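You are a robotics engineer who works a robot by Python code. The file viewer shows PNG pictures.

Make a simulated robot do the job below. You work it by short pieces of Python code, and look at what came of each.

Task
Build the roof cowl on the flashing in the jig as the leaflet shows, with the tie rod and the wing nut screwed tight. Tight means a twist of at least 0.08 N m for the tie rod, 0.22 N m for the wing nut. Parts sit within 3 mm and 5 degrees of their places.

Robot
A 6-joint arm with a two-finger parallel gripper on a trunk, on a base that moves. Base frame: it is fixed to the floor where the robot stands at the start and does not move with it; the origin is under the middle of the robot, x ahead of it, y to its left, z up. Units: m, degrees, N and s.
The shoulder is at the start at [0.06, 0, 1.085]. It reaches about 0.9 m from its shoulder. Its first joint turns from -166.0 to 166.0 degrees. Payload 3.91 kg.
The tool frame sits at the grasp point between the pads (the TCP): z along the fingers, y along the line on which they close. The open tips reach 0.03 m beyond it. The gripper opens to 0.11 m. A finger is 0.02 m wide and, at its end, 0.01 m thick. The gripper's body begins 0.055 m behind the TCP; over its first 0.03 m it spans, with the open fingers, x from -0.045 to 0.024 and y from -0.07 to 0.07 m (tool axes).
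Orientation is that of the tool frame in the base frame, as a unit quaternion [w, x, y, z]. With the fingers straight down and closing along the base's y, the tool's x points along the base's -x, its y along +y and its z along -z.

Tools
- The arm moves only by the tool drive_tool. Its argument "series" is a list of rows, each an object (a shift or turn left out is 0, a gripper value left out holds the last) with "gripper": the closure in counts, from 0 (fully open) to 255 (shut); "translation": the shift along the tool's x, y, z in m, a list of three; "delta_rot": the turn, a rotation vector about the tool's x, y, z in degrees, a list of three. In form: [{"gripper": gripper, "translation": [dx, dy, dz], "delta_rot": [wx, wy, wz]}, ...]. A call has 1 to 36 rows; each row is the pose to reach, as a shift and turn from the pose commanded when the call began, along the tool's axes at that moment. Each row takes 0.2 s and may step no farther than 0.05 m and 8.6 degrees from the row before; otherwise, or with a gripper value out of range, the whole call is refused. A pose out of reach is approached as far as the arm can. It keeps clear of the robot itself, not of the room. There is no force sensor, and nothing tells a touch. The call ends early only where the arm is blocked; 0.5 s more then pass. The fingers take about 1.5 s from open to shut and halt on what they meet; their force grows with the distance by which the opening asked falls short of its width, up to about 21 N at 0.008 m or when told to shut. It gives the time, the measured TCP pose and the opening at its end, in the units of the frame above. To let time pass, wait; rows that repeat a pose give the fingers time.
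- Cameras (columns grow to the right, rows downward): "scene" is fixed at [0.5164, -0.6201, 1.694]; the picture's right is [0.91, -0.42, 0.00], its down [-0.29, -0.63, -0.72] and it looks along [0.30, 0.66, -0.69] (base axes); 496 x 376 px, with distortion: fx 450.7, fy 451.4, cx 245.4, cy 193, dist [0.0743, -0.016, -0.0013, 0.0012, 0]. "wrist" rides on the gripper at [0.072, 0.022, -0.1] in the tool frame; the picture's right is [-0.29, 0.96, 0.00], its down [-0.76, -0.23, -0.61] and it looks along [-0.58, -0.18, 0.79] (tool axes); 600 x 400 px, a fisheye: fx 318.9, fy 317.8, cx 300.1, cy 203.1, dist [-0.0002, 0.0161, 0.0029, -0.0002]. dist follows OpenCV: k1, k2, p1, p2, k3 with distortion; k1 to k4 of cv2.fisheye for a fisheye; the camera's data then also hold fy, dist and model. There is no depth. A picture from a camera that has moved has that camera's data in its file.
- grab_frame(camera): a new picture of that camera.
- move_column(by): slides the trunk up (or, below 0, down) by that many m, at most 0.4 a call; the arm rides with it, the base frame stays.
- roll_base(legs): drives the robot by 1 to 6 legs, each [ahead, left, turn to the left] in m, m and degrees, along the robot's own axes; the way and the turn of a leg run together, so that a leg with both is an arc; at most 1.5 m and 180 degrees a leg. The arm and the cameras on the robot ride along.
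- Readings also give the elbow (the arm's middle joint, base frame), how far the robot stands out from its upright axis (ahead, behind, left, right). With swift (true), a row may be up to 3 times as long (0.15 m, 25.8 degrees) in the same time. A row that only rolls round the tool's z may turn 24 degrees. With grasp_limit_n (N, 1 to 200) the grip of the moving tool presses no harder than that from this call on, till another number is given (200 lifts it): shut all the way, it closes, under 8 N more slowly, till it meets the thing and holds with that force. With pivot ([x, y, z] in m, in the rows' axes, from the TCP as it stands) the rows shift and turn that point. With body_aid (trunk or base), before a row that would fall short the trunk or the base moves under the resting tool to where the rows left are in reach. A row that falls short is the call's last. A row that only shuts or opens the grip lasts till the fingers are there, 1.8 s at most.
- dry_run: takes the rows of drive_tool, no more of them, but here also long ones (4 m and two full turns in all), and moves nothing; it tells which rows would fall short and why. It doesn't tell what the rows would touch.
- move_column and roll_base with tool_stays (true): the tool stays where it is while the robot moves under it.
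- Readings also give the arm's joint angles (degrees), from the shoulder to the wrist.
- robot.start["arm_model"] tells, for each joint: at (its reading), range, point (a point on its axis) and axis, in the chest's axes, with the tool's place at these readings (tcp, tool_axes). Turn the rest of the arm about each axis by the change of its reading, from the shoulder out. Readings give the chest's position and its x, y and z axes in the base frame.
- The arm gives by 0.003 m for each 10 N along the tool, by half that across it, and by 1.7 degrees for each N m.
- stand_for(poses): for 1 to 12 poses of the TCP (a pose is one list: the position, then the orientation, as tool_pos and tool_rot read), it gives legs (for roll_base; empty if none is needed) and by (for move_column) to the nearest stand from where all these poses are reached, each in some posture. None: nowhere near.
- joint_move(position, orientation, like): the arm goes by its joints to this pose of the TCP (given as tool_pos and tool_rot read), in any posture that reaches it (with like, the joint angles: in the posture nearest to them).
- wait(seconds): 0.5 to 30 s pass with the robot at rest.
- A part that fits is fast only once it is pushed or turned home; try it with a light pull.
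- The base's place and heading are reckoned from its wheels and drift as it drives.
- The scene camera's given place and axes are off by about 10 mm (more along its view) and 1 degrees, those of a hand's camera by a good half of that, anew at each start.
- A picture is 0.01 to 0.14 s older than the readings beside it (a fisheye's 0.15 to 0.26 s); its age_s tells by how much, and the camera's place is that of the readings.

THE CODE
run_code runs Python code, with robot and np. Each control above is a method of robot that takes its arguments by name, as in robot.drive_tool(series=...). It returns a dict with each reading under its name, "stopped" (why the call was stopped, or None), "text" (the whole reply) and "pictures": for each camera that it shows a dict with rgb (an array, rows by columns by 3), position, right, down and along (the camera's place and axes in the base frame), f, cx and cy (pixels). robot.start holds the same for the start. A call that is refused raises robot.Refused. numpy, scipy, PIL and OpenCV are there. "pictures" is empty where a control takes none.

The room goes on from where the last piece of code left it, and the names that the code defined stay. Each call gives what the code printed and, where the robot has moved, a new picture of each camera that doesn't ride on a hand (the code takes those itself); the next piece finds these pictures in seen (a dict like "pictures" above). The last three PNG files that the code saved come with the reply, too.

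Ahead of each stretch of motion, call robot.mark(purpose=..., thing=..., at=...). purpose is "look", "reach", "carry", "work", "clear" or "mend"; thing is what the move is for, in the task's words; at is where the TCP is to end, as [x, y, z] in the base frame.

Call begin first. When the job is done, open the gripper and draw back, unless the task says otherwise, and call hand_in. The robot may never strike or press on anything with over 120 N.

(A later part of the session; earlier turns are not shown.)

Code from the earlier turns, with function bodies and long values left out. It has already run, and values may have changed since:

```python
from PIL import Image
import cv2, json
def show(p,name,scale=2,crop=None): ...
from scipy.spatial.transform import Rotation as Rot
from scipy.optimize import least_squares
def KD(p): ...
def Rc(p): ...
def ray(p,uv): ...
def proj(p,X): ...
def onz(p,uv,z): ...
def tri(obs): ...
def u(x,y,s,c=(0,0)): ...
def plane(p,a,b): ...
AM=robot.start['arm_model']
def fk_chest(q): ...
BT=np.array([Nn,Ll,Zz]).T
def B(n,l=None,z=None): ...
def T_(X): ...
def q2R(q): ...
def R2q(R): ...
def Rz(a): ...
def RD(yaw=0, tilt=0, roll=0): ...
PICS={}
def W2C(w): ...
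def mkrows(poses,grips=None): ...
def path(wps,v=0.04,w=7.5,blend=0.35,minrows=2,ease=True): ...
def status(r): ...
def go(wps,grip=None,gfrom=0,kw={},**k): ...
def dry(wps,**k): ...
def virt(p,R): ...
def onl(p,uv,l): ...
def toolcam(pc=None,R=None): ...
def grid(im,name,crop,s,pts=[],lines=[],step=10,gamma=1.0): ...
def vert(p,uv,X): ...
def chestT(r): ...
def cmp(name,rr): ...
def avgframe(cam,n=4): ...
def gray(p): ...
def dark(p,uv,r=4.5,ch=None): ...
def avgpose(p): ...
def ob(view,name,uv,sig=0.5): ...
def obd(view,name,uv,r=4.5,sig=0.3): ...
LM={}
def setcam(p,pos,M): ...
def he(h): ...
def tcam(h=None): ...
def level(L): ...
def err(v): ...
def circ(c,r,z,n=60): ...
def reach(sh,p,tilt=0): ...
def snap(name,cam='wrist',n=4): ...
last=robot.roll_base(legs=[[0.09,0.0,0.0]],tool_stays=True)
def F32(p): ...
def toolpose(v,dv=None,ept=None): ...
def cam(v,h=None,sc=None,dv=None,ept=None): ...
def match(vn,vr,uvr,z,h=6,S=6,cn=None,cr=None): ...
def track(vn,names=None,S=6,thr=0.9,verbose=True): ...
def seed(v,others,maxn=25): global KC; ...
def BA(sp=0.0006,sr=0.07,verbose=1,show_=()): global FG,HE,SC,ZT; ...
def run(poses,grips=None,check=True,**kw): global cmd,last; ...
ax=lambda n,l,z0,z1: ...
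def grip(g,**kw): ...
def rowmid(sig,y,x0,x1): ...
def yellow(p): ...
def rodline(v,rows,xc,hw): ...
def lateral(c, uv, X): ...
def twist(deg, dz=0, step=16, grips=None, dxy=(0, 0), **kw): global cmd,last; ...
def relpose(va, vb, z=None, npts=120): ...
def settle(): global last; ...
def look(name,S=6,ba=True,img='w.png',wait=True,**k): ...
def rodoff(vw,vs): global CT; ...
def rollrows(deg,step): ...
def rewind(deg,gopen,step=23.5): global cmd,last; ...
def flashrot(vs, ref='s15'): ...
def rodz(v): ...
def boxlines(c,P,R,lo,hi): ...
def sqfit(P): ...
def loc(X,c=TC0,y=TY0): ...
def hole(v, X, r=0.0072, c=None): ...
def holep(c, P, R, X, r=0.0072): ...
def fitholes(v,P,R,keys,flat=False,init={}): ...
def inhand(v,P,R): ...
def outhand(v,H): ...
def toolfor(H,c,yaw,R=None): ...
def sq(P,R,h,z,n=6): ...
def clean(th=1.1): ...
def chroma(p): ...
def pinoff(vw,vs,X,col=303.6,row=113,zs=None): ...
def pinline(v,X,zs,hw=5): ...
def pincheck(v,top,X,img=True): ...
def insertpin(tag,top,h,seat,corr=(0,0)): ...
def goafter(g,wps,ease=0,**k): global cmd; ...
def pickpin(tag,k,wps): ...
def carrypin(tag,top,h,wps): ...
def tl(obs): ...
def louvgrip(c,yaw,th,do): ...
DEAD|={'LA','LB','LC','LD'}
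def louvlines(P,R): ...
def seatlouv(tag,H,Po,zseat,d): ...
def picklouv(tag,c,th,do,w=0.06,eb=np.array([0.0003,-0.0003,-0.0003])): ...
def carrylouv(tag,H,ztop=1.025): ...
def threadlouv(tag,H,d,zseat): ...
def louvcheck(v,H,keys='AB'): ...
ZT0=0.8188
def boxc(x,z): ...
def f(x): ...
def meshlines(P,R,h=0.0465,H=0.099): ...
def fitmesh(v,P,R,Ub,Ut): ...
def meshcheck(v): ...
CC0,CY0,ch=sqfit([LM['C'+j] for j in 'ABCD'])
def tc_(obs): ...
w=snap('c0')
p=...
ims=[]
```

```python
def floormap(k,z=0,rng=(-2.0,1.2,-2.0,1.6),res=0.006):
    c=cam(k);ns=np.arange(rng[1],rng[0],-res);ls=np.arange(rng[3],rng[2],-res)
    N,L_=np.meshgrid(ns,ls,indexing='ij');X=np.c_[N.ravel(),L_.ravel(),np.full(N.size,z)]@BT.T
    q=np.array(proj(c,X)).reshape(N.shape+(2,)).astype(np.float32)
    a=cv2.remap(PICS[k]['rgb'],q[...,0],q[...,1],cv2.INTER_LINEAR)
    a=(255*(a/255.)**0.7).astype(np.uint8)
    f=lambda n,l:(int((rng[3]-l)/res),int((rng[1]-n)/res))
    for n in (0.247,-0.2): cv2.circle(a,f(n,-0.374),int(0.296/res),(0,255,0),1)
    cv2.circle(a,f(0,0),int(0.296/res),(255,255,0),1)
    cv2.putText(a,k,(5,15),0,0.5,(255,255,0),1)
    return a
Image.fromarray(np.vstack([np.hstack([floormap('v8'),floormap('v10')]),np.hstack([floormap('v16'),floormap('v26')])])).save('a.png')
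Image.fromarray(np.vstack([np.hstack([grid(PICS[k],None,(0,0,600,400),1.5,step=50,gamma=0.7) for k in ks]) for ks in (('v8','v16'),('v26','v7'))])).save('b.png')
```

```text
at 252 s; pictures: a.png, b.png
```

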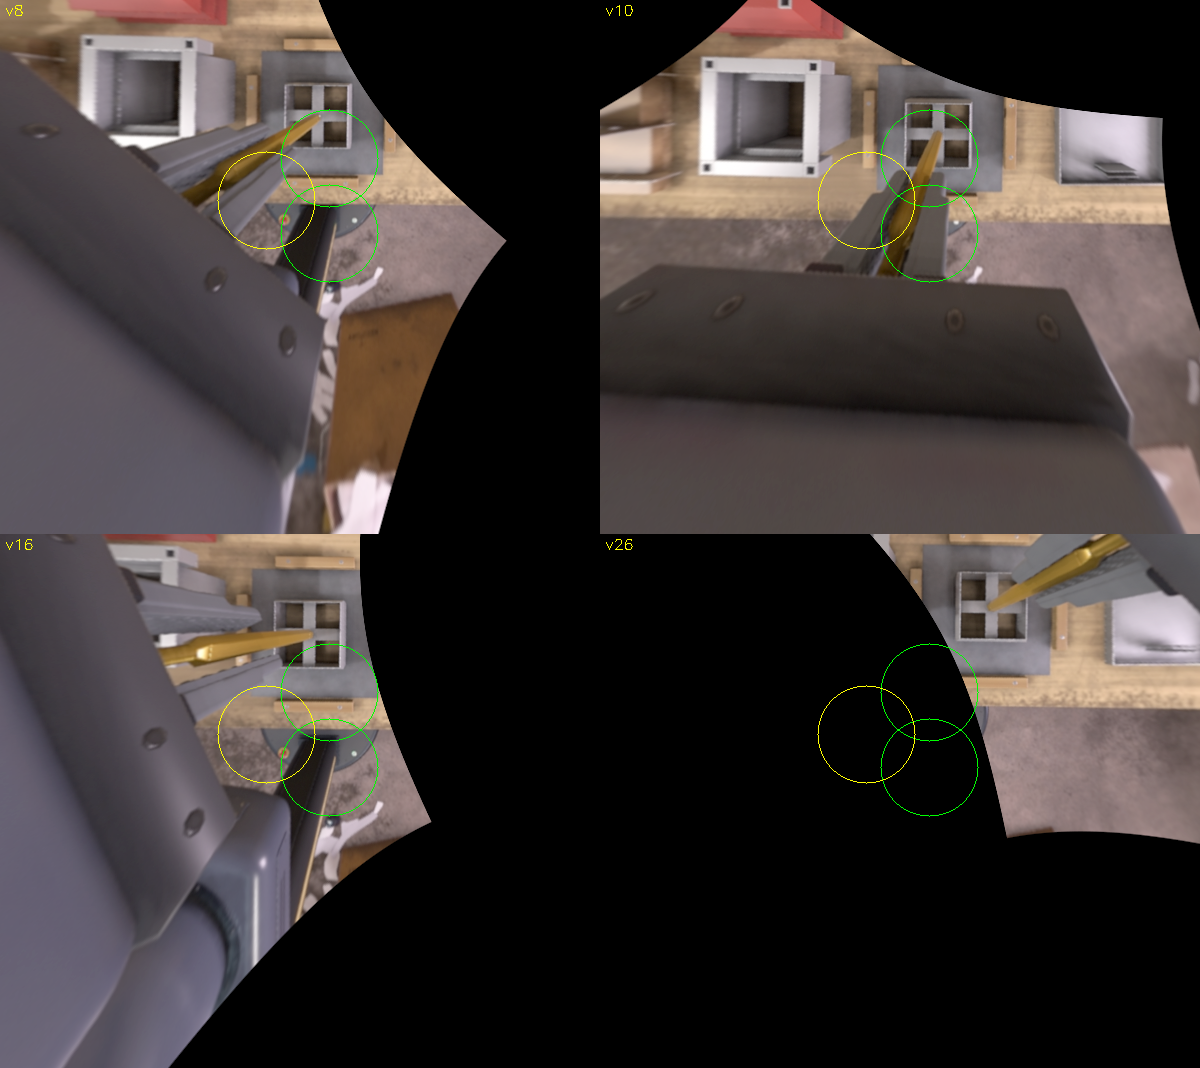

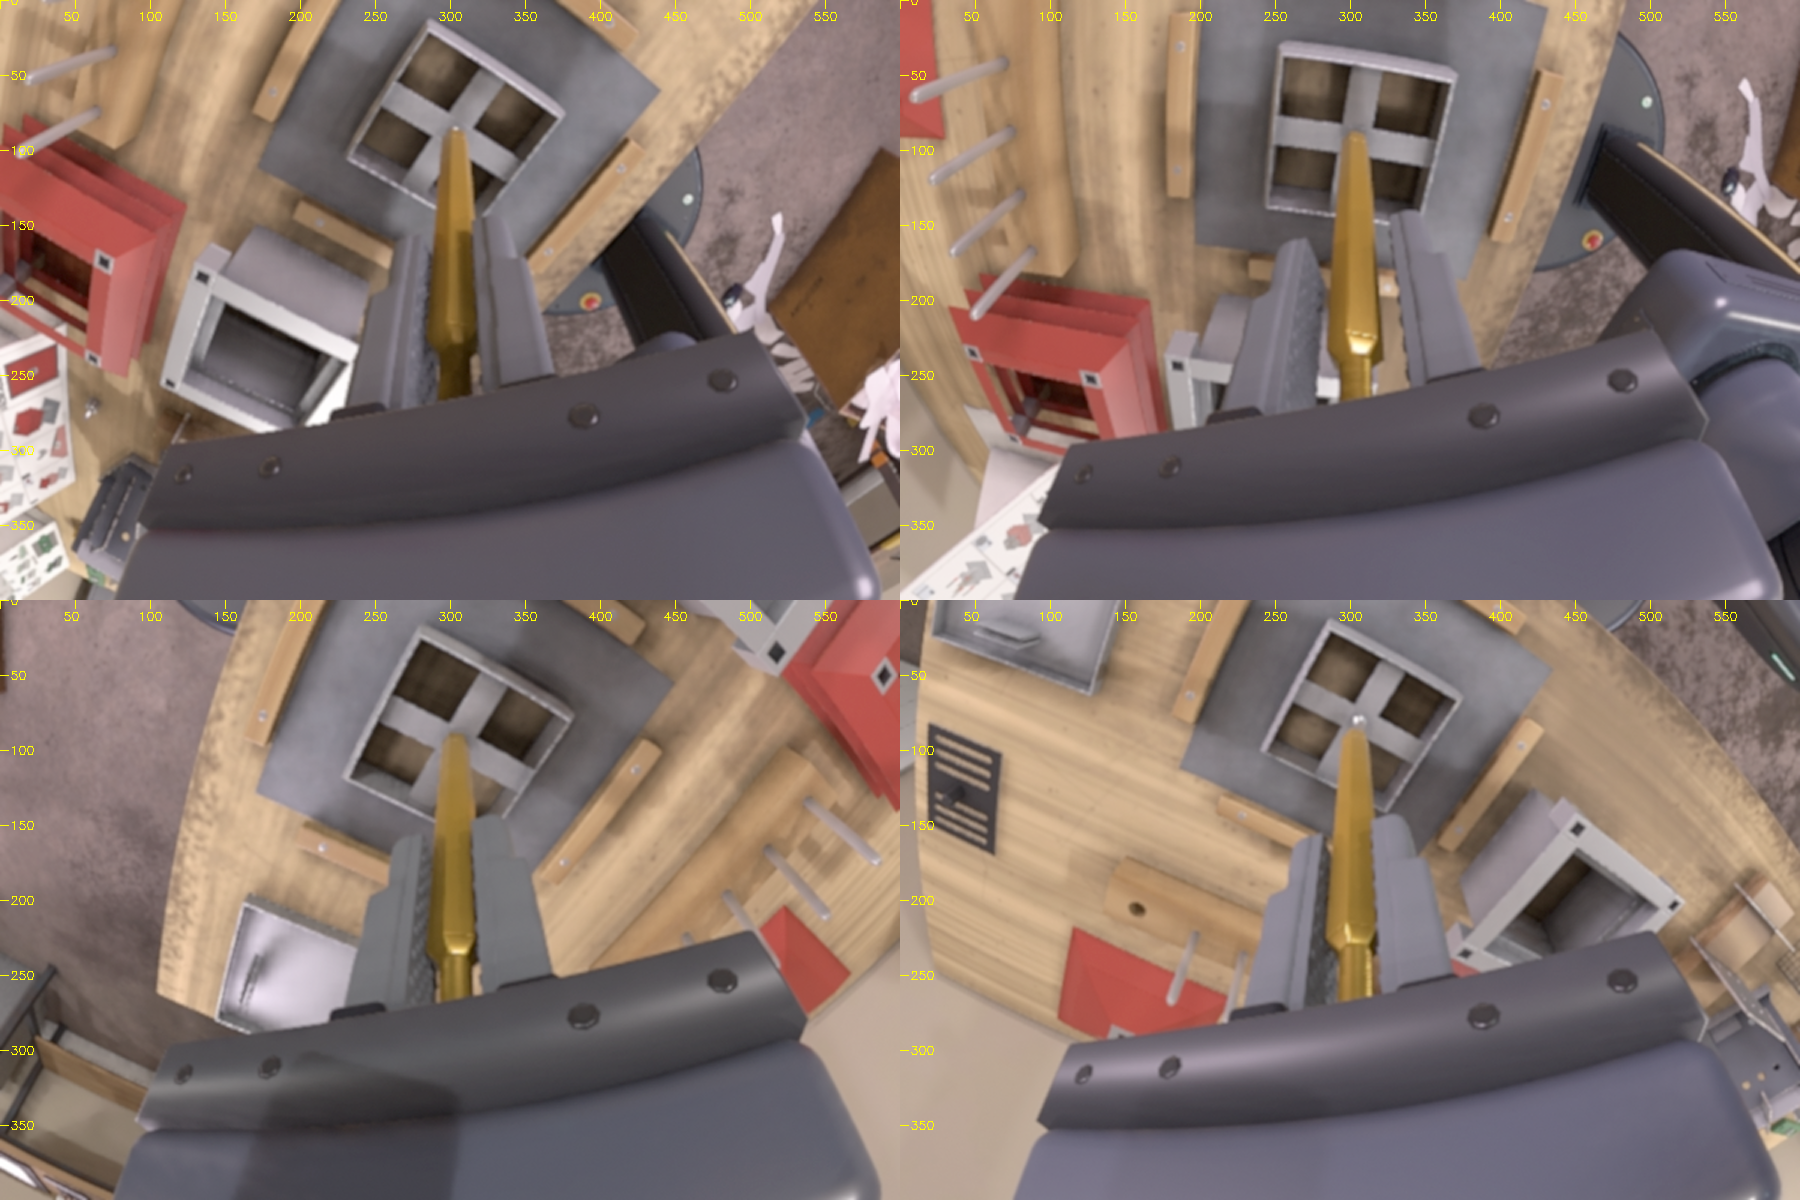

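```python
p=PICS['sc0'];c=cam('sc0')
cp=np.array(last['chest position']);cT=T_(cp);print(cT)
def circ_(n,l,z,r): 
    a=np.linspace(0,2*np.pi,60);return proj(c,np.array([B(n+r*np.cos(t),l+r*np.sin(t),z) for t in a]))
ls=[circ_(cT[0],cT[1],0.25,0.296),circ_(cT[0]+0.06,cT[1],0.92,0.08),circ_(cT[0]+0.06,cT[1],0.82,0.08),proj(c,np.array([B(0.49,l,0.819) for l in np.linspace(-0.8,0.2,20)]))]
ls.append(proj(c,np.array([B(0.547+a*0.092,-0.25+b*0.092,0.823) for a,b in ((-1,-1),(-1,1),(1,1),(1,-1),(-1,-1))])))
grid(p,'a.png',(0,200,300,376),4,lines=ls,step=20,gamma=0.8)
ims=[grid(PICS[k],None,(0,230,220,376),3,step=50,gamma=0.7) for k in ('sm3','sl3c','sp4c','st5','s7','sq1')]
Image.fromarray(np.vstack([np.hstack(ims[:3]),np.hstack(ims[3:])])).save('b.png')
ims=[grid(PICS[k],None,cr,5,step=20,gamma=0.7) for k,cr in (('v8',(470,110,600,270)),('v16',(470,30,600,190)),('v10',(350,170,480,330)))]
Image.fromarray(np.hstack(ims)).save('c.png')
```

```text
[ 0.2465 -0.374   1.086 ]
at 252 s; pictures: a.png, b.png, c.png
```

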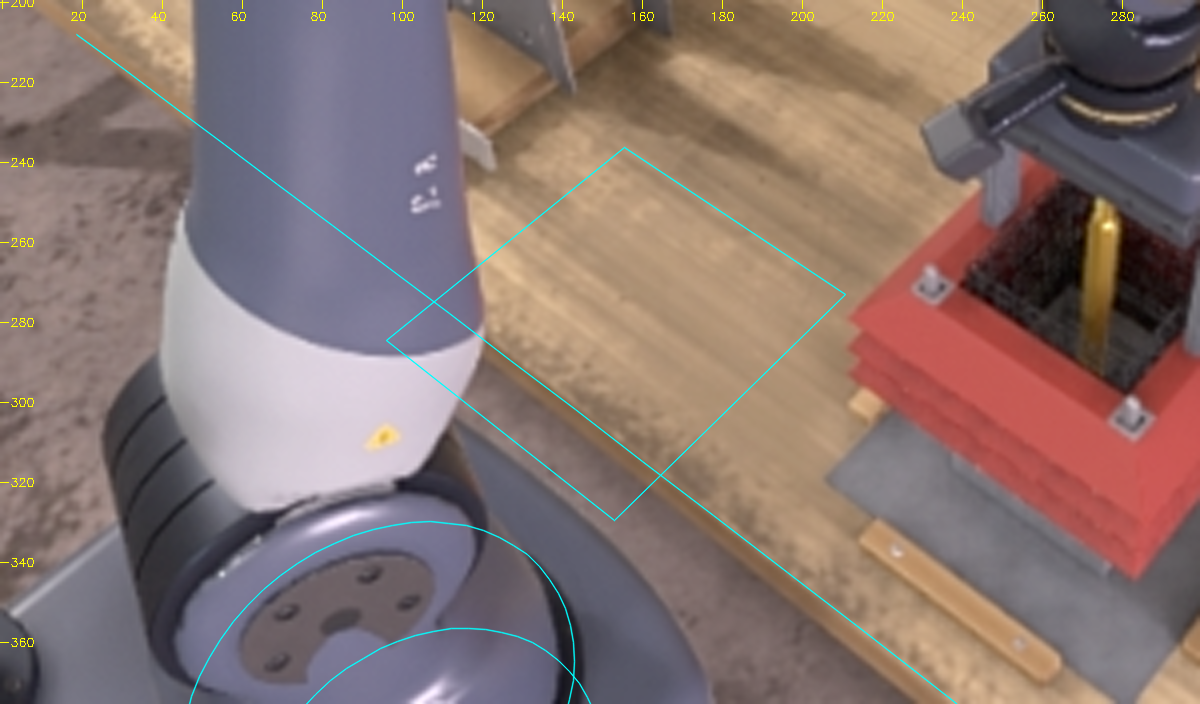

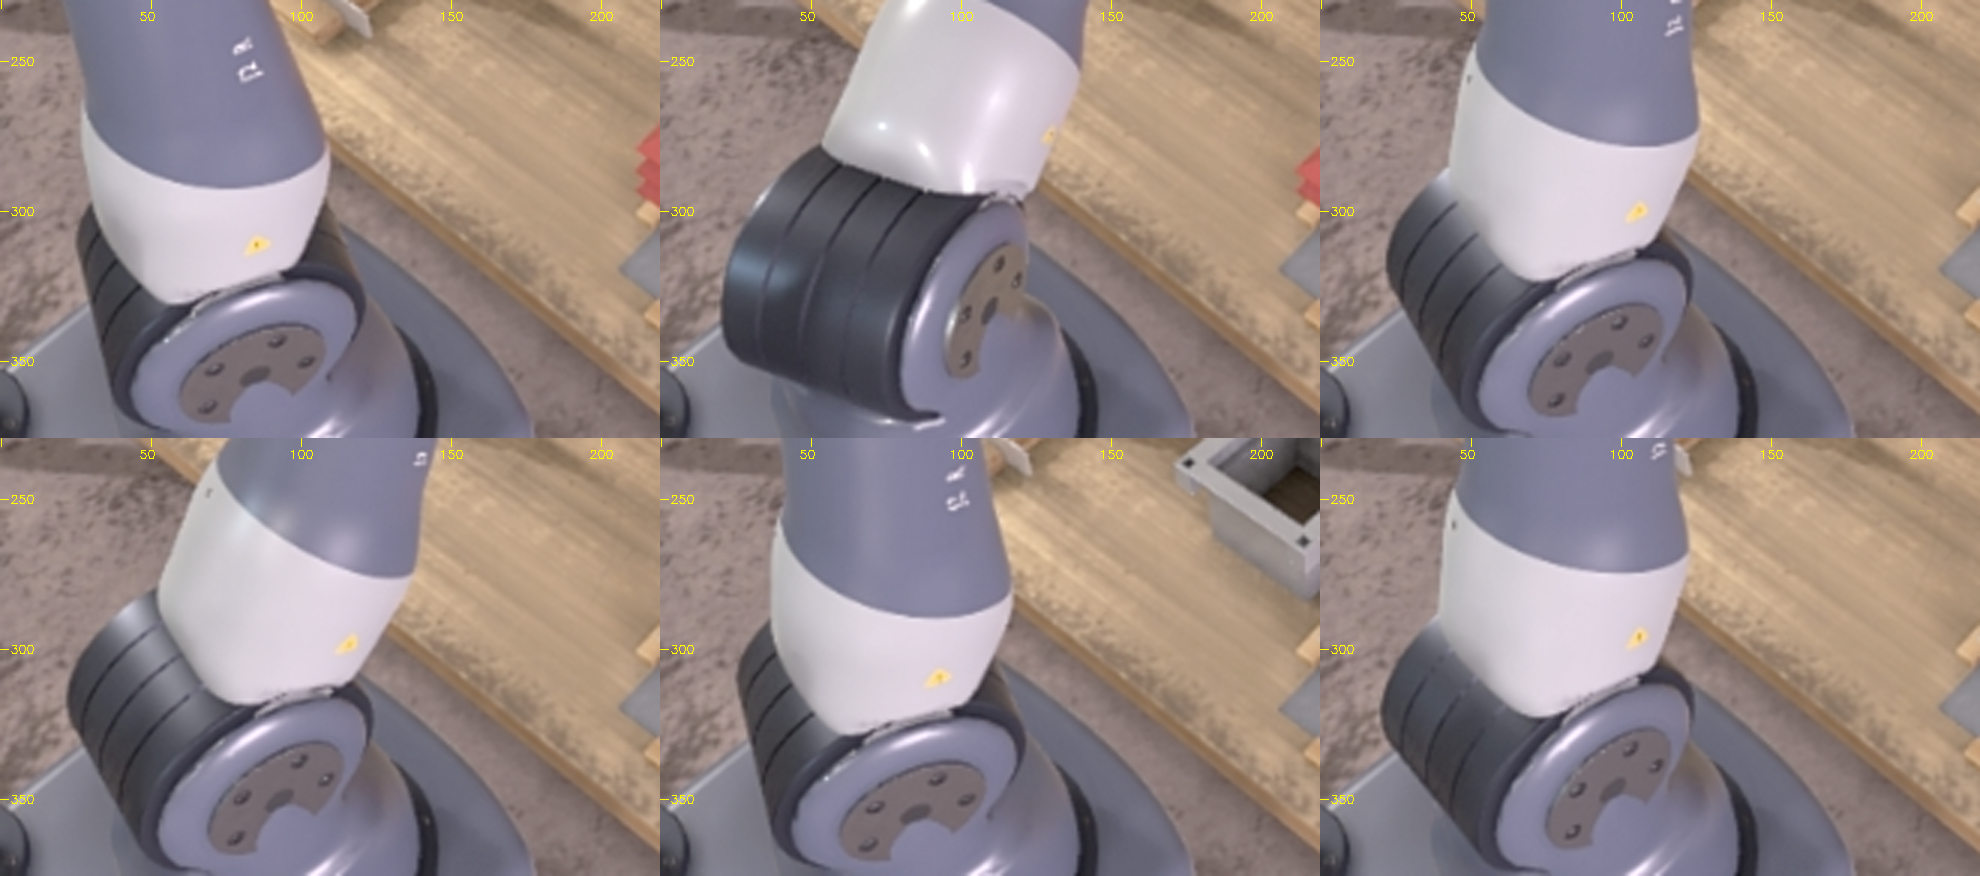

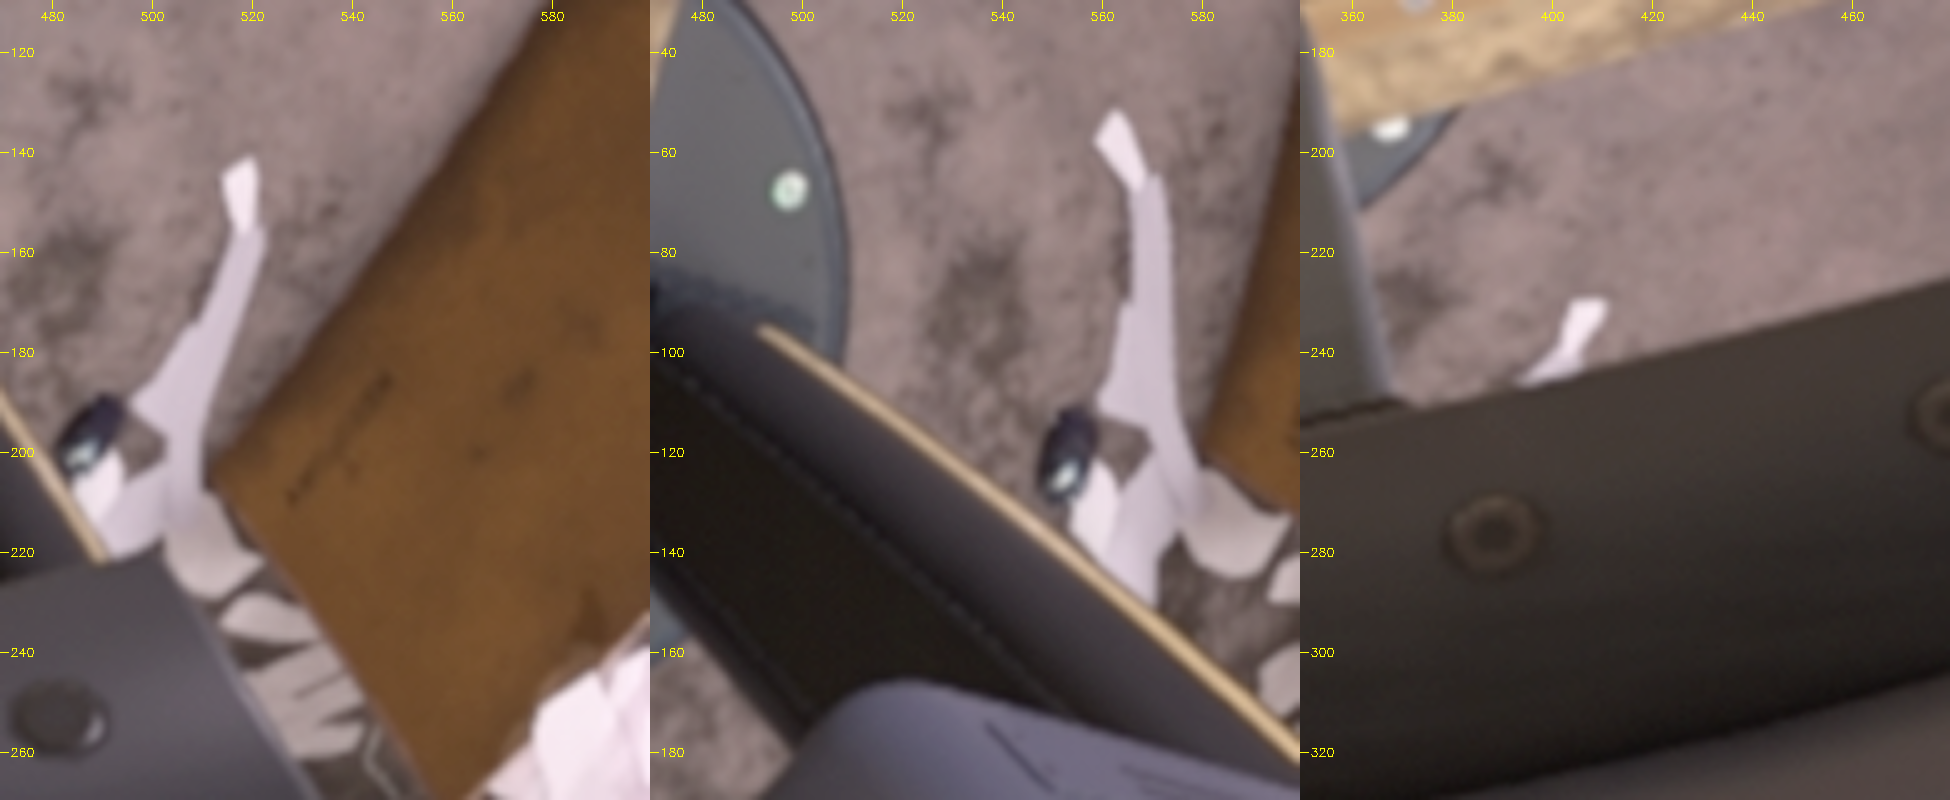

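```python
for z in (0.92,0.88,0.82):
    print(z,[np.round(T_(onz(c,q,z)),3).tolist() for q in ((177,375),(168,355),(152,335),(135,319),(115,304),(3,353),(35,333))])
for a,b in (((519,141),(563,52)),((489,189),(555,112)),((511,204),(580,122))):
    X,r=tri([(cam('v8'),a),(cam('v16'),b)]);print(T_(X),r,T_(onz(cam('v8'),a,0)))
X,r=tri([(cam('v8'),(519,141)),(cam('v16'),(563,52)),(cam('v10'),(409,230))]);print(T_(X),r)
print(T_(onz(cam('v8'),(577,110),0)),T_(onz(cam('v8'),(560,270),0.4)))
print([np.round(T_(onz(c,q,0.819)),4).tolist() for q in ((125,285),(160,311),(200,341),(240,371))])
print({k:LM[k] for k in ('CA','CB','CC','CD','CH','NUT','ROD')},ZT0,CC0,CY0)
```

```text
0.92 [[0.388, -0.488, 0.92], [0.404, -0.45, 0.92], [0.414, -0.399, 0.92], [0.417, -0.35, 0.92], [0.416, -0.294, 0.92], [0.233, -0.218, 0.92], [0.288, -0.228, 0.92]]
0.88 [[0.4, -0.472, 0.88], [0.417, -0.432, 0.88], [0.427, -0.379, 0.88], [0.43, -0.327, 0.88], [0.429, -0.268, 0.88], [0.236, -0.188, 0.88], [0.294, -0.198, 0.88]]
0.82 [[0.417, -0.448, 0.82], [0.435, -0.405, 0.82], [0.446, -0.348, 0.82], [0.45, -0.292, 0.82], [0.448, -0.229, 0.82], [0.241, -0.143, 0.82], [0.304, -0.154, 0.82]]
[-0.9316 -0.7466 -0.5411] [array([0.1, 0.3]), array([-0.2, -0.3])] [-0.4072 -0.6939  0.    ]
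[ 0.8365 -0.6099  1.2834] [array([-1981.1,   128.8]), array([-1397.5,   512.6])] [-0.4856 -0.4277  0.    ]
[-0.0407 -0.5129  0.5374] [array([1.1, 0.9]), array([-1.4, -0.6])] [-0.686  -0.4494  0.    ]
[-0.6446 -0.7168 -0.241 ] [array([0.3, 0.6]), array([-0.2,  0. ]), array([ 0.2, -0.5])]
[-0.5594 -1.0247  0.    ] [-0.8381 -0.4473  0.4   ]
[[0.4952, -0.2075, 0.819], [0.4962, -0.3193, 0.819], [0.4972, -0.4352, 0.819], [0.4985, -0.5394, 0.819]]
{'CA': array([ 0.9439, -0.6738,  0.823 ]), 'CB': array([ 0.9547, -0.4896,  0.8228]), 'CC': array([ 1.1379, -0.4999,  0.8231]), 'CD': array([ 1.128 , -0.6834,  0.823 ]), 'CH': array([ 1.0409, -0.5865,  0.8635]), 'NUT': array([ 0.8486, -0.0147,  0.8329]), 'ROD': array([ 0.6392, -0.514 ,  1.0428])} 0.8188 [ 1.0411 -0.5867  0.823 ] -3.1587503269666124
at 252 s; pictures: none, as the robot has not moved
```

```python
def capz(r): return np.interp(r,[0,0.016,0.066,0.092],[0.8635,0.8635,0.841,0.823])
def caplines(c0,yaw,dz=0,M=None):
    L=[];Rm_=Rot.from_euler('z',yaw,degrees=True).as_matrix() if M is None else M
    f=lambda v:B(np.array([c0[0],c0[1],0.823+dz])+Rm_@np.array(v))
    for r in (0.092,0.066,0.016):
        cs=[(-1,-1),(-1,1),(1,1),(1,-1),(-1,-1)]
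        L.append(np.array([f((r*(a[0]+(b[0]-a[0])*t),r*(a[1]+(b[1]-a[1])*t),capz(r)-0.823)) for a,b in zip(cs[:-1],cs[1:]) for t in np.linspace(0,1,6)]))
    for a in cs[:4]: L.append(np.array([f((r*a[0],r*a[1],capz(r)-0.823)) for r in (0.092,0.066,0.016)]))
    return L
CA_=0.04;WD=CA_*2**0.5
def dragpose(n,l,yaw,dz=0,tilt=35):
    R=RD(135+yaw,-tilt);off=Rot.from_euler('z',yaw,degrees=True).apply([CA_/2,-CA_/2,0])
    mid=B(n+off[0],l+off[1],capz(CA_)+dz)
    return mid-R@np.array([-0.01,0,0.03]),R
P,R=dragpose(CC0[0],CC0[1],CY0)
print(T_(P),T_(R[:,0]),T_(R[:,1]),T_(R[:,2]))
for s in (1,-1): print(T_(P+R@np.array([-0.01,s*WD/2,0.03]))-CC0, T_(P+R@np.array([0.01,s*WD/2,0.03]))-CC0)
print('wrist',T_(P-0.205*R[:,2]),'cam',T_(P+R@np.array([0.076,0.023,-0.105])))
def ik(P,R,q0,chest=None):
    cp,ca=(np.array(last['chest position']),np.array(last['chest axes']).T) if chest is None else chest
    Pc=ca.T@(P-cp);Rc_=ca.T@R
    def f(x):
        T=fk_chest(np.insert(x,2,0));return np.r_[(T[:3,3]-Pc)*1000,np.degrees(Rot.from_matrix(T[:3,:3]@Rc_.T).as_rotvec())*3]
    s=least_squares(f,np.delete(np.array(q0,float),2));return np.insert(s.x,2,0),np.abs(s.fun).max()
hov=dragpose(CC0[0],CC0[1],CY0,0.02)
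wps=[(B(0.637,-0.514,1.05),RD(3)),(B(0.66,-0.514,1.10),RD(16,-3)),(B(0.85,-0.55,1.06),RD(75,-18)),(hov[0]+B(-0.02,0,0.045),RD(122,-33)),hov]
ps=path(wps,v=0.04,w=8);q=last['joint angles'];print(len(ps))
for P,R in ps:
    q,e=ik(P,R,q);print(T_(P),q.round(0),round(e,1))
print(robot.dry_run(series=mkrows(ps))['text'])
for a in ((1.041,-0.587,-3.2),(1.012,-0.30,0),(0.95,-0.272,0),(0.75,-0.262,0),(0.553,-0.255,0)):
    q,e=ik(*dragpose(*a),q);print(a,q.round(0),round(e,1))
```

```text
[ 1.054 -0.601  0.883] [ 0.5464 -0.6103  0.5736] [-0.745  -0.6671  0.    ] [ 0.3826 -0.4273 -0.8192]
[-0.0022 -0.0399  0.0297] [ 0.0087 -0.0521  0.0412]
[ 0.0399 -0.0022  0.0297] [ 0.0509 -0.0144  0.0412]
wrist [ 0.9755 -0.5134  1.0509] cam [ 1.0382 -0.6179  1.0126]
20
[ 0.6368 -0.5132  1.034 ] [ 22.  19.   0. 103.   0.  58. -24.] 0.0
[ 0.6445 -0.514   1.0664] [ 22.  17.   0.  98.  -1.  65. -29.] 0.0
[ 0.6584 -0.5143  1.0923] [ 20.  18.   0.  93.  -2.  72. -35.] 0.0
[ 0.6794 -0.5177  1.0959] [ 19.  21.   0.  88.  -4.  74. -40.] 0.0
[ 0.7031 -0.5222  1.0909] [ 17.  25.   0.  84.  -6.  75. -45.] 0.0
[ 0.7269 -0.5267  1.0859] [ 16.  29.   0.  79.  -8.  76. -51.] 0.0
[ 0.7506 -0.5312  1.0809] [ 15.  32.   0.  75. -10.  77. -57.] 0.0
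[ 0.7743 -0.5357  1.0759] [ 14.  36.   0.  70. -12.  78. -62.] 0.0
[ 0.7981 -0.5402  1.0709] [ 13.  40.   0.  65. -14.  78. -69.] 0.0
[ 0.8218 -0.5447  1.0659] [ 12.  43.   0.  60. -16.  79. -75.] 0.0
[ 0.8466 -0.5499  1.0581] [ 11.  47.   0.  55. -18.  79. -82.] 0.0
[ 0.8732 -0.5565  1.0455] [ 11.  51.   0.  51. -20.  77. -87.] 0.0
[ 0.9014 -0.5643  1.0287] [ 10.  55.   0.  47. -23.  74. -93.] 0.0
[ 0.9297 -0.5721  1.0115] [ 10.  60.   0.  42. -24.  71. -99.] 0.0
[ 0.9581 -0.58    0.9942] [  10.   64.    0.   37.  -26.   68. -105.] 0.0
[ 0.9865 -0.5879  0.9769] [  10.   69.    0.   31.  -27.   65. -112.] 0.0
[ 1.0148 -0.5957  0.9597] [  10.   74.    0.   24.  -27.   63. -119.] 0.0
[ 1.0387 -0.601   0.9368] [  11.   80.    0.   18.  -26.   60. -127.] 0.0
[ 1.0494 -0.601   0.9132] [  11.   82.    0.   17.  -26.   55. -131.] 0.0
[ 1.054 -0.601  0.903] [  11.   83.    0.   17.  -25.   53. -133.] 0.0
every row is in reach
(1.041, -0.587, -3.2) [  11.   85.    0.   16.  -26.   52. -132.] 0.0
(1.012, -0.3, 0) [ -13.   77.    0.   33.  -36.   55. -105.] 0.0
(0.95, -0.272, 0) [-17.  68.   0.  53. -42.  49. -93.] 0.0
(0.75, -0.262, 0) [-26.  49.   0.  97. -61.  38. -58.] 0.0
(0.553, -0.255, 0) [-47.  40.   0. 127. -70.  38. -22.] 0.0
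at 252 s; pictures: scene
```

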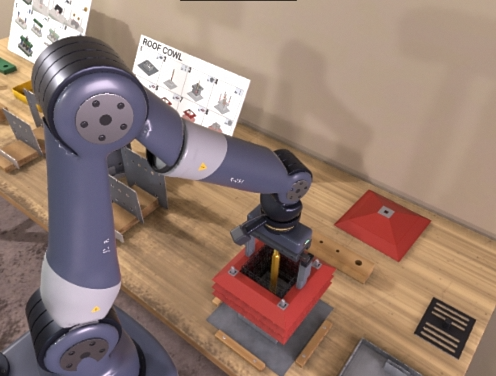

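```python
DT=40
hov=dragpose(CC0[0],CC0[1],CY0,0.015,DT)
wps=[(B(0.637,-0.514,1.05),RD(3)),(B(0.66,-0.514,1.105),RD(16,-3)),(B(0.85,-0.55,1.06),RD(75,-20)),(hov[0]+B(-0.02,0,0.045),RD(122,-37)),hov]
ps=path(wps,v=0.04,w=8);print(len(ps))
robot.mark(purpose='reach',thing='cap',at=[float(x) for x in dragpose(CC0[0],CC0[1],CY0,0,DT)[0]])
run(ps,[None]*5+[W2C(WD)]*(len(ps)-5))
p=look('c1',img=None)
grid(p,'a.png',(0,0,600,400),2,step=50,lines=[proj(cam('c1'),l) for l in caplines(CC0,CY0)])
s=snap('sc1','scene');grid(s,'b.png',(250,90,470,290),5,step=20)
```

```text
20
t 257.5 stopped None tcp(nlz) [ 1.052  -0.5997  0.8958] err mm [-0.2 -0.6 -1.3] rot err [ 0.2  -0.07 -0.  ] w 0.0572 q [10.4, 80.2, 0.0, 26.0, -33.3, 45.2, -124.7] chest z 1.0847
c1 tracked 9 ['CA', 'CC', 'CD'] [-1.1892 -1.1868]
c1 9 rms 0.42 (array([-0.5,  0.2,  0.5]), array([ 0.02,  0.01, -0.1 ])) []
c1 TCP [ 1.0506 -0.5994  0.8956] err [-1.6 -0.3 -1.5] [ 0.15  0.02 -0.15]
at 258 s; pictures: scene, a.png, b.png
```

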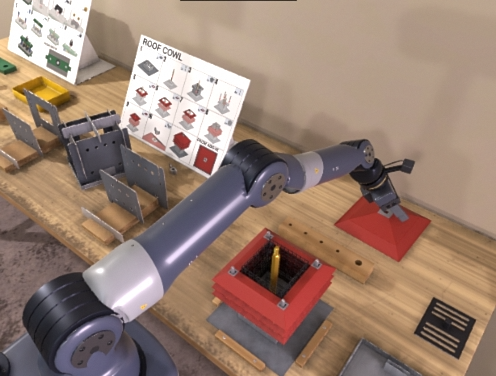

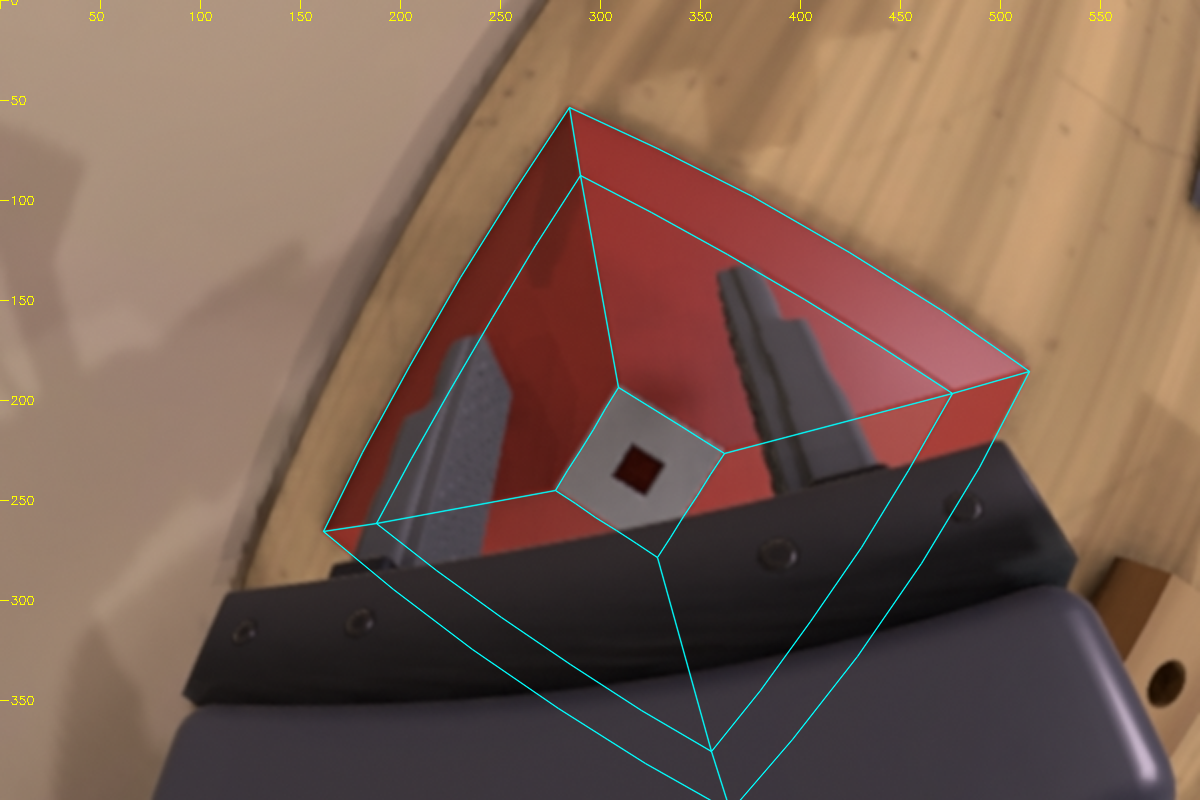

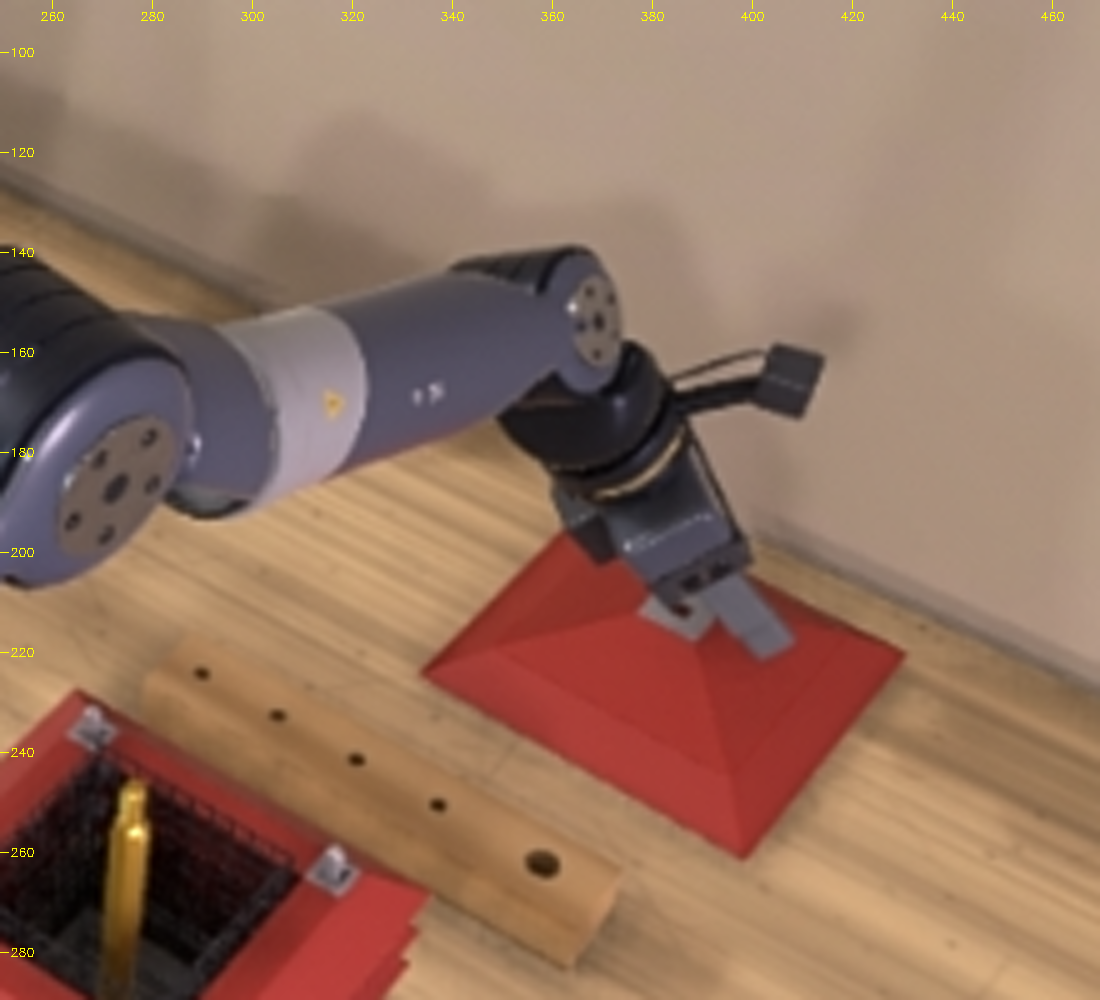

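```python
for k in ('CA','CB','CC','CD','CH'):
    DEAD.add(k) if isinstance(DEAD,set) else DEAD.append(k)
go([dragpose(CC0[0],CC0[1],CY0,-0.001,DT)],v=0.008)
p=look('c2',img=None)
grid(p,'a.png',(0,0,600,400),2,step=50,lines=[proj(cam('c2'),l) for l in caplines(CC0,CY0)])
print(last['grip_width'])
```

```text
t 259.0 stopped None tcp(nlz) [ 1.0525 -0.5991  0.8819] err mm [0.3 0.  0.8] rot err [ 0.08 -0.29 -0.11] w 0.0574 q [10.4, 81.8, 0.0, 25.1, -33.9, 44.4, -123.9] chest z 1.0849
c2 tracked 6 [] [-0.2631 -0.5768]
c2 6 rms 0.18 (array([-0.1,  0.4,  0.3]), array([-0.05, -0.  , -0.11])) []
c2 TCP [ 1.052  -0.5994  0.8827] err [-0.2 -0.3  1.5] [-0.08 -0.34 -0.25]
0.0574
at 260 s; pictures: scene, a.png
```

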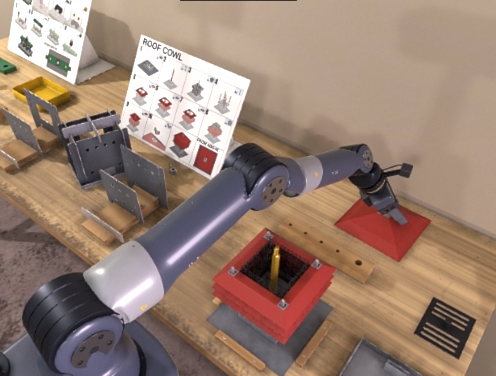

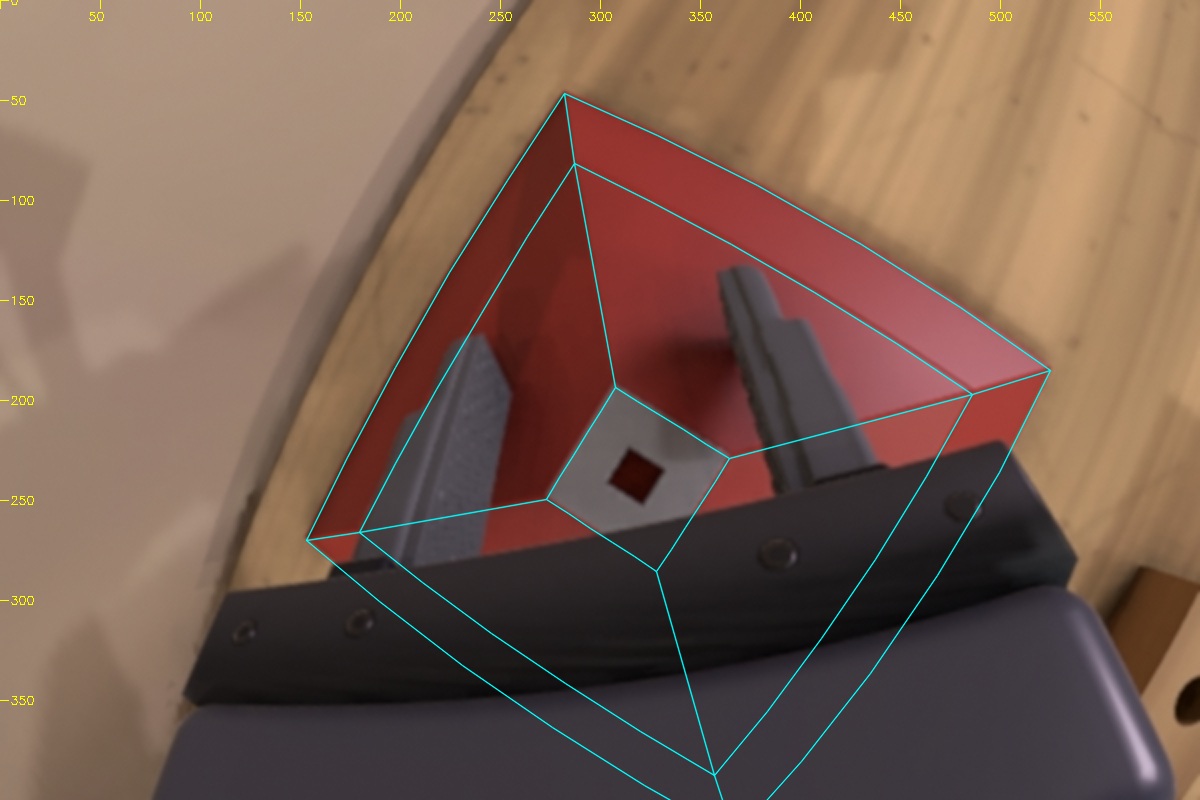

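```python
tg=dragpose(0.553,-0.255,0,-0.001,DT)
robot.mark(purpose='work',thing='cap',at=[float(x) for x in tg[0]])
go([dragpose(1.03,-0.45,-1.6,-0.001,DT),dragpose(1.012,-0.315,0,-0.001,DT)],v=0.025)
p=look('c3',img=None)
grid(p,'a.png',(0,0,600,400),2,step=50,lines=[proj(cam('c3'),l) for l in caplines((1.012,-0.315),0)])
```

```text
t 262.5 stopped None tcp(nlz) [ 1.0244 -0.3286  0.8839] err mm [ 0.6 -1.8  2.8] rot err [-0.87  0.03  0.07] w 0.0575 q [-13.2, 75.8, 0.0, 38.0, -44.9, 51.8, -98.3] chest z 1.0847
c3 tracked 3 [] [ 0.8744 -0.5859]
c3 3 rms 0.3 (array([ 0.1,  0.5, -0.1]), array([ 0.01, -0.  ,  0.06])) []
c3 TCP [ 1.0246 -0.3285  0.8837] err [ 0.8 -1.7  2.6] [-0.85  0.01  0.16]
at 263 s; pictures: scene, a.png
```

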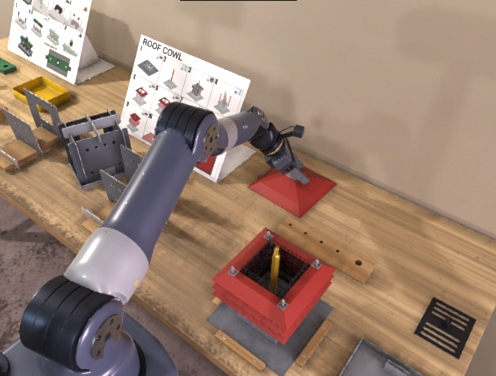

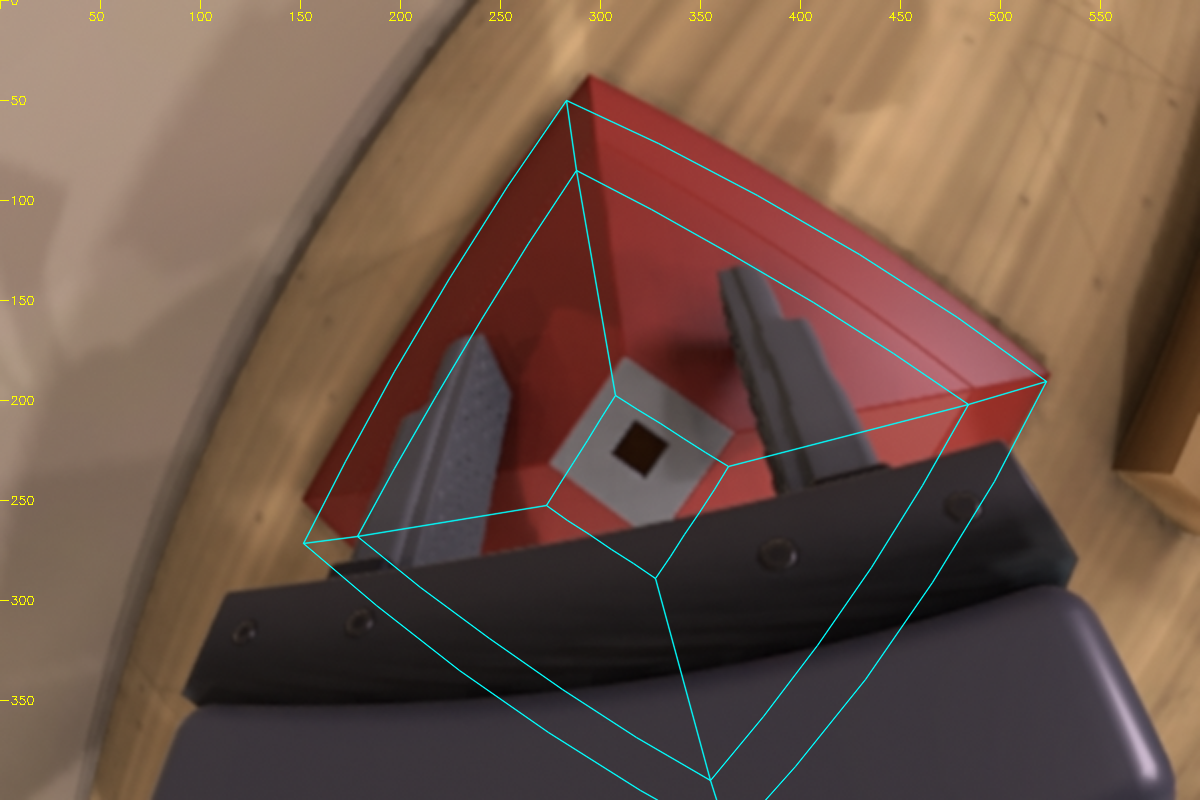

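```python
CPT={'BR':(0.092,-0.092,0),'FR':(-0.092,-0.092,0),'BL':(0.092,0.092,0),'FL':(-0.092,0.092,0),'H':(0,0,0.0405),
     'pBR':(0.016,-0.016,0.0405),'pFR':(-0.016,-0.016,0.0405),'pBL':(0.016,0.016,0.0405),'pFL':(-0.016,0.016,0.0405)}
def capfit(obs,x0,free=(0,1,5)):
    x0=np.array(x0,float)
    def mk(v):
        x=x0.copy();x[list(free)]=v;return x
    def f(v):
        x=mk(v);M=Rot.from_rotvec(np.radians(x[3:])).as_matrix()
        return np.concatenate([proj(cam(k),B(x[:3]+M@np.array(CPT[n])))-np.array(q) for k,n,q in obs])
    s=least_squares(f,x0[list(free)],x_scale=np.array([1e-3]*3+[1]*3)[list(free)]);x=mk(s.x)
    print('cap',x.round(4),'res',s.fun.round(1));return x
x=capfit([('c3','BR',(294.5,37.5)),('c3','FR',(524,187)),('c3','BL',(151,249)),('c3','H',(319.5,224.3)),('c3','pBR',(312.5,178)),('c3','pFR',(367,215.5)),('c3','pBL',(275,231.5))],[1.012,-0.315,0.823,0,0,0])
grid(PICS['c3'],'a.png',(0,0,600,400),2,step=50,lines=[proj(cam('c3'),l) for l in caplines(x,x[5])])
s=snap('sc3','scene');grid(s,'b.png',(150,90,400,290),4,step=20,lines=[proj(cam('sc3'),l) for l in caplines(x,x[5])+caplines((0.93,-0.27),0)[:1]])
```

```text
cap [ 1.0159 -0.3233  0.823   0.      0.     -3.1572] res [ 0.  -1.2  1.6 -0.2 -0.6  0.7  0.3 -0.2 -0.4 -0.2 -0.1  0.7 -0.6 -0.1]
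at 263 s; pictures: a.png, b.png
```

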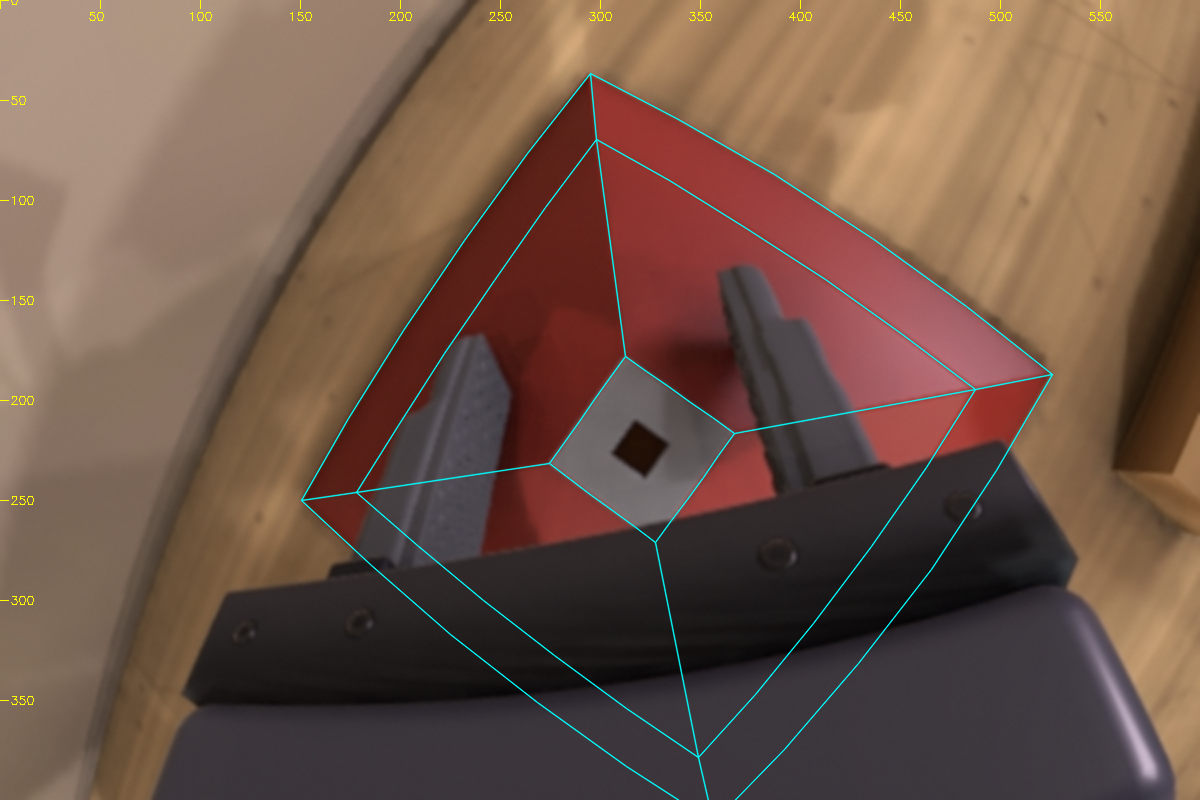

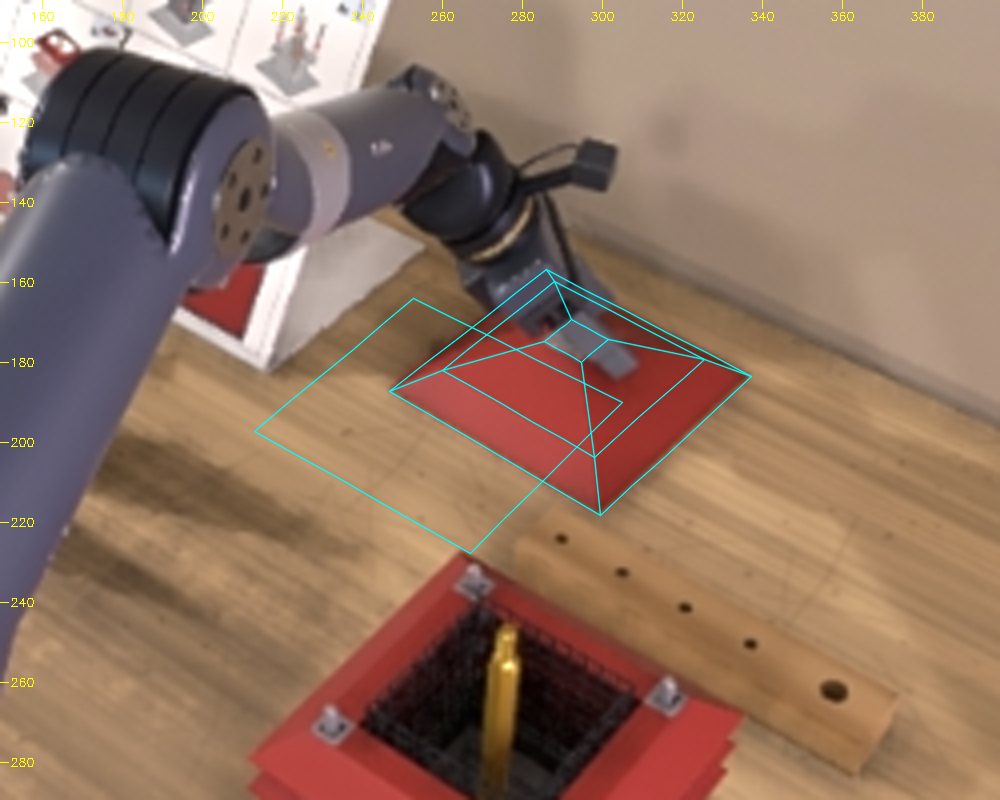

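```python
go([dragpose(1.0,-0.268,0,-0.0005,DT),dragpose(0.94,-0.263,0,-0.0005,DT),dragpose(0.78,-0.257,0,-0.0005,DT)],v=0.025,blend=0.45)
p=look('c4',img=None)
grid(p,'a.png',(0,0,600,400),2,step=50,lines=[proj(cam('c4'),l) for l in caplines((0.78,-0.257),0)][:1])
```

```text
t 266.1 stopped None tcp(nlz) [ 0.7907 -0.2658  0.887 ] err mm [-1.1  3.   5.4] rot err [-0.15 -0.82  0.1 ] w 0.0578 q [-27.9, 51.9, 0.0, 92.5, -66.0, 42.7, -53.8] chest z 1.0848
c4 tracked 9 ['LFR'] [ 0.111 -0.478]
c4 9 rms 0.34 (array([-0.1,  0.2, -0.6]), array([-0.05, -0.1 ,  0.02])) []
c4 TCP [ 0.7907 -0.2661  0.8859] err [-1.1  2.7  4.3] [-0.04 -0.94  0.09]
at 267 s; pictures: scene, a.png
```

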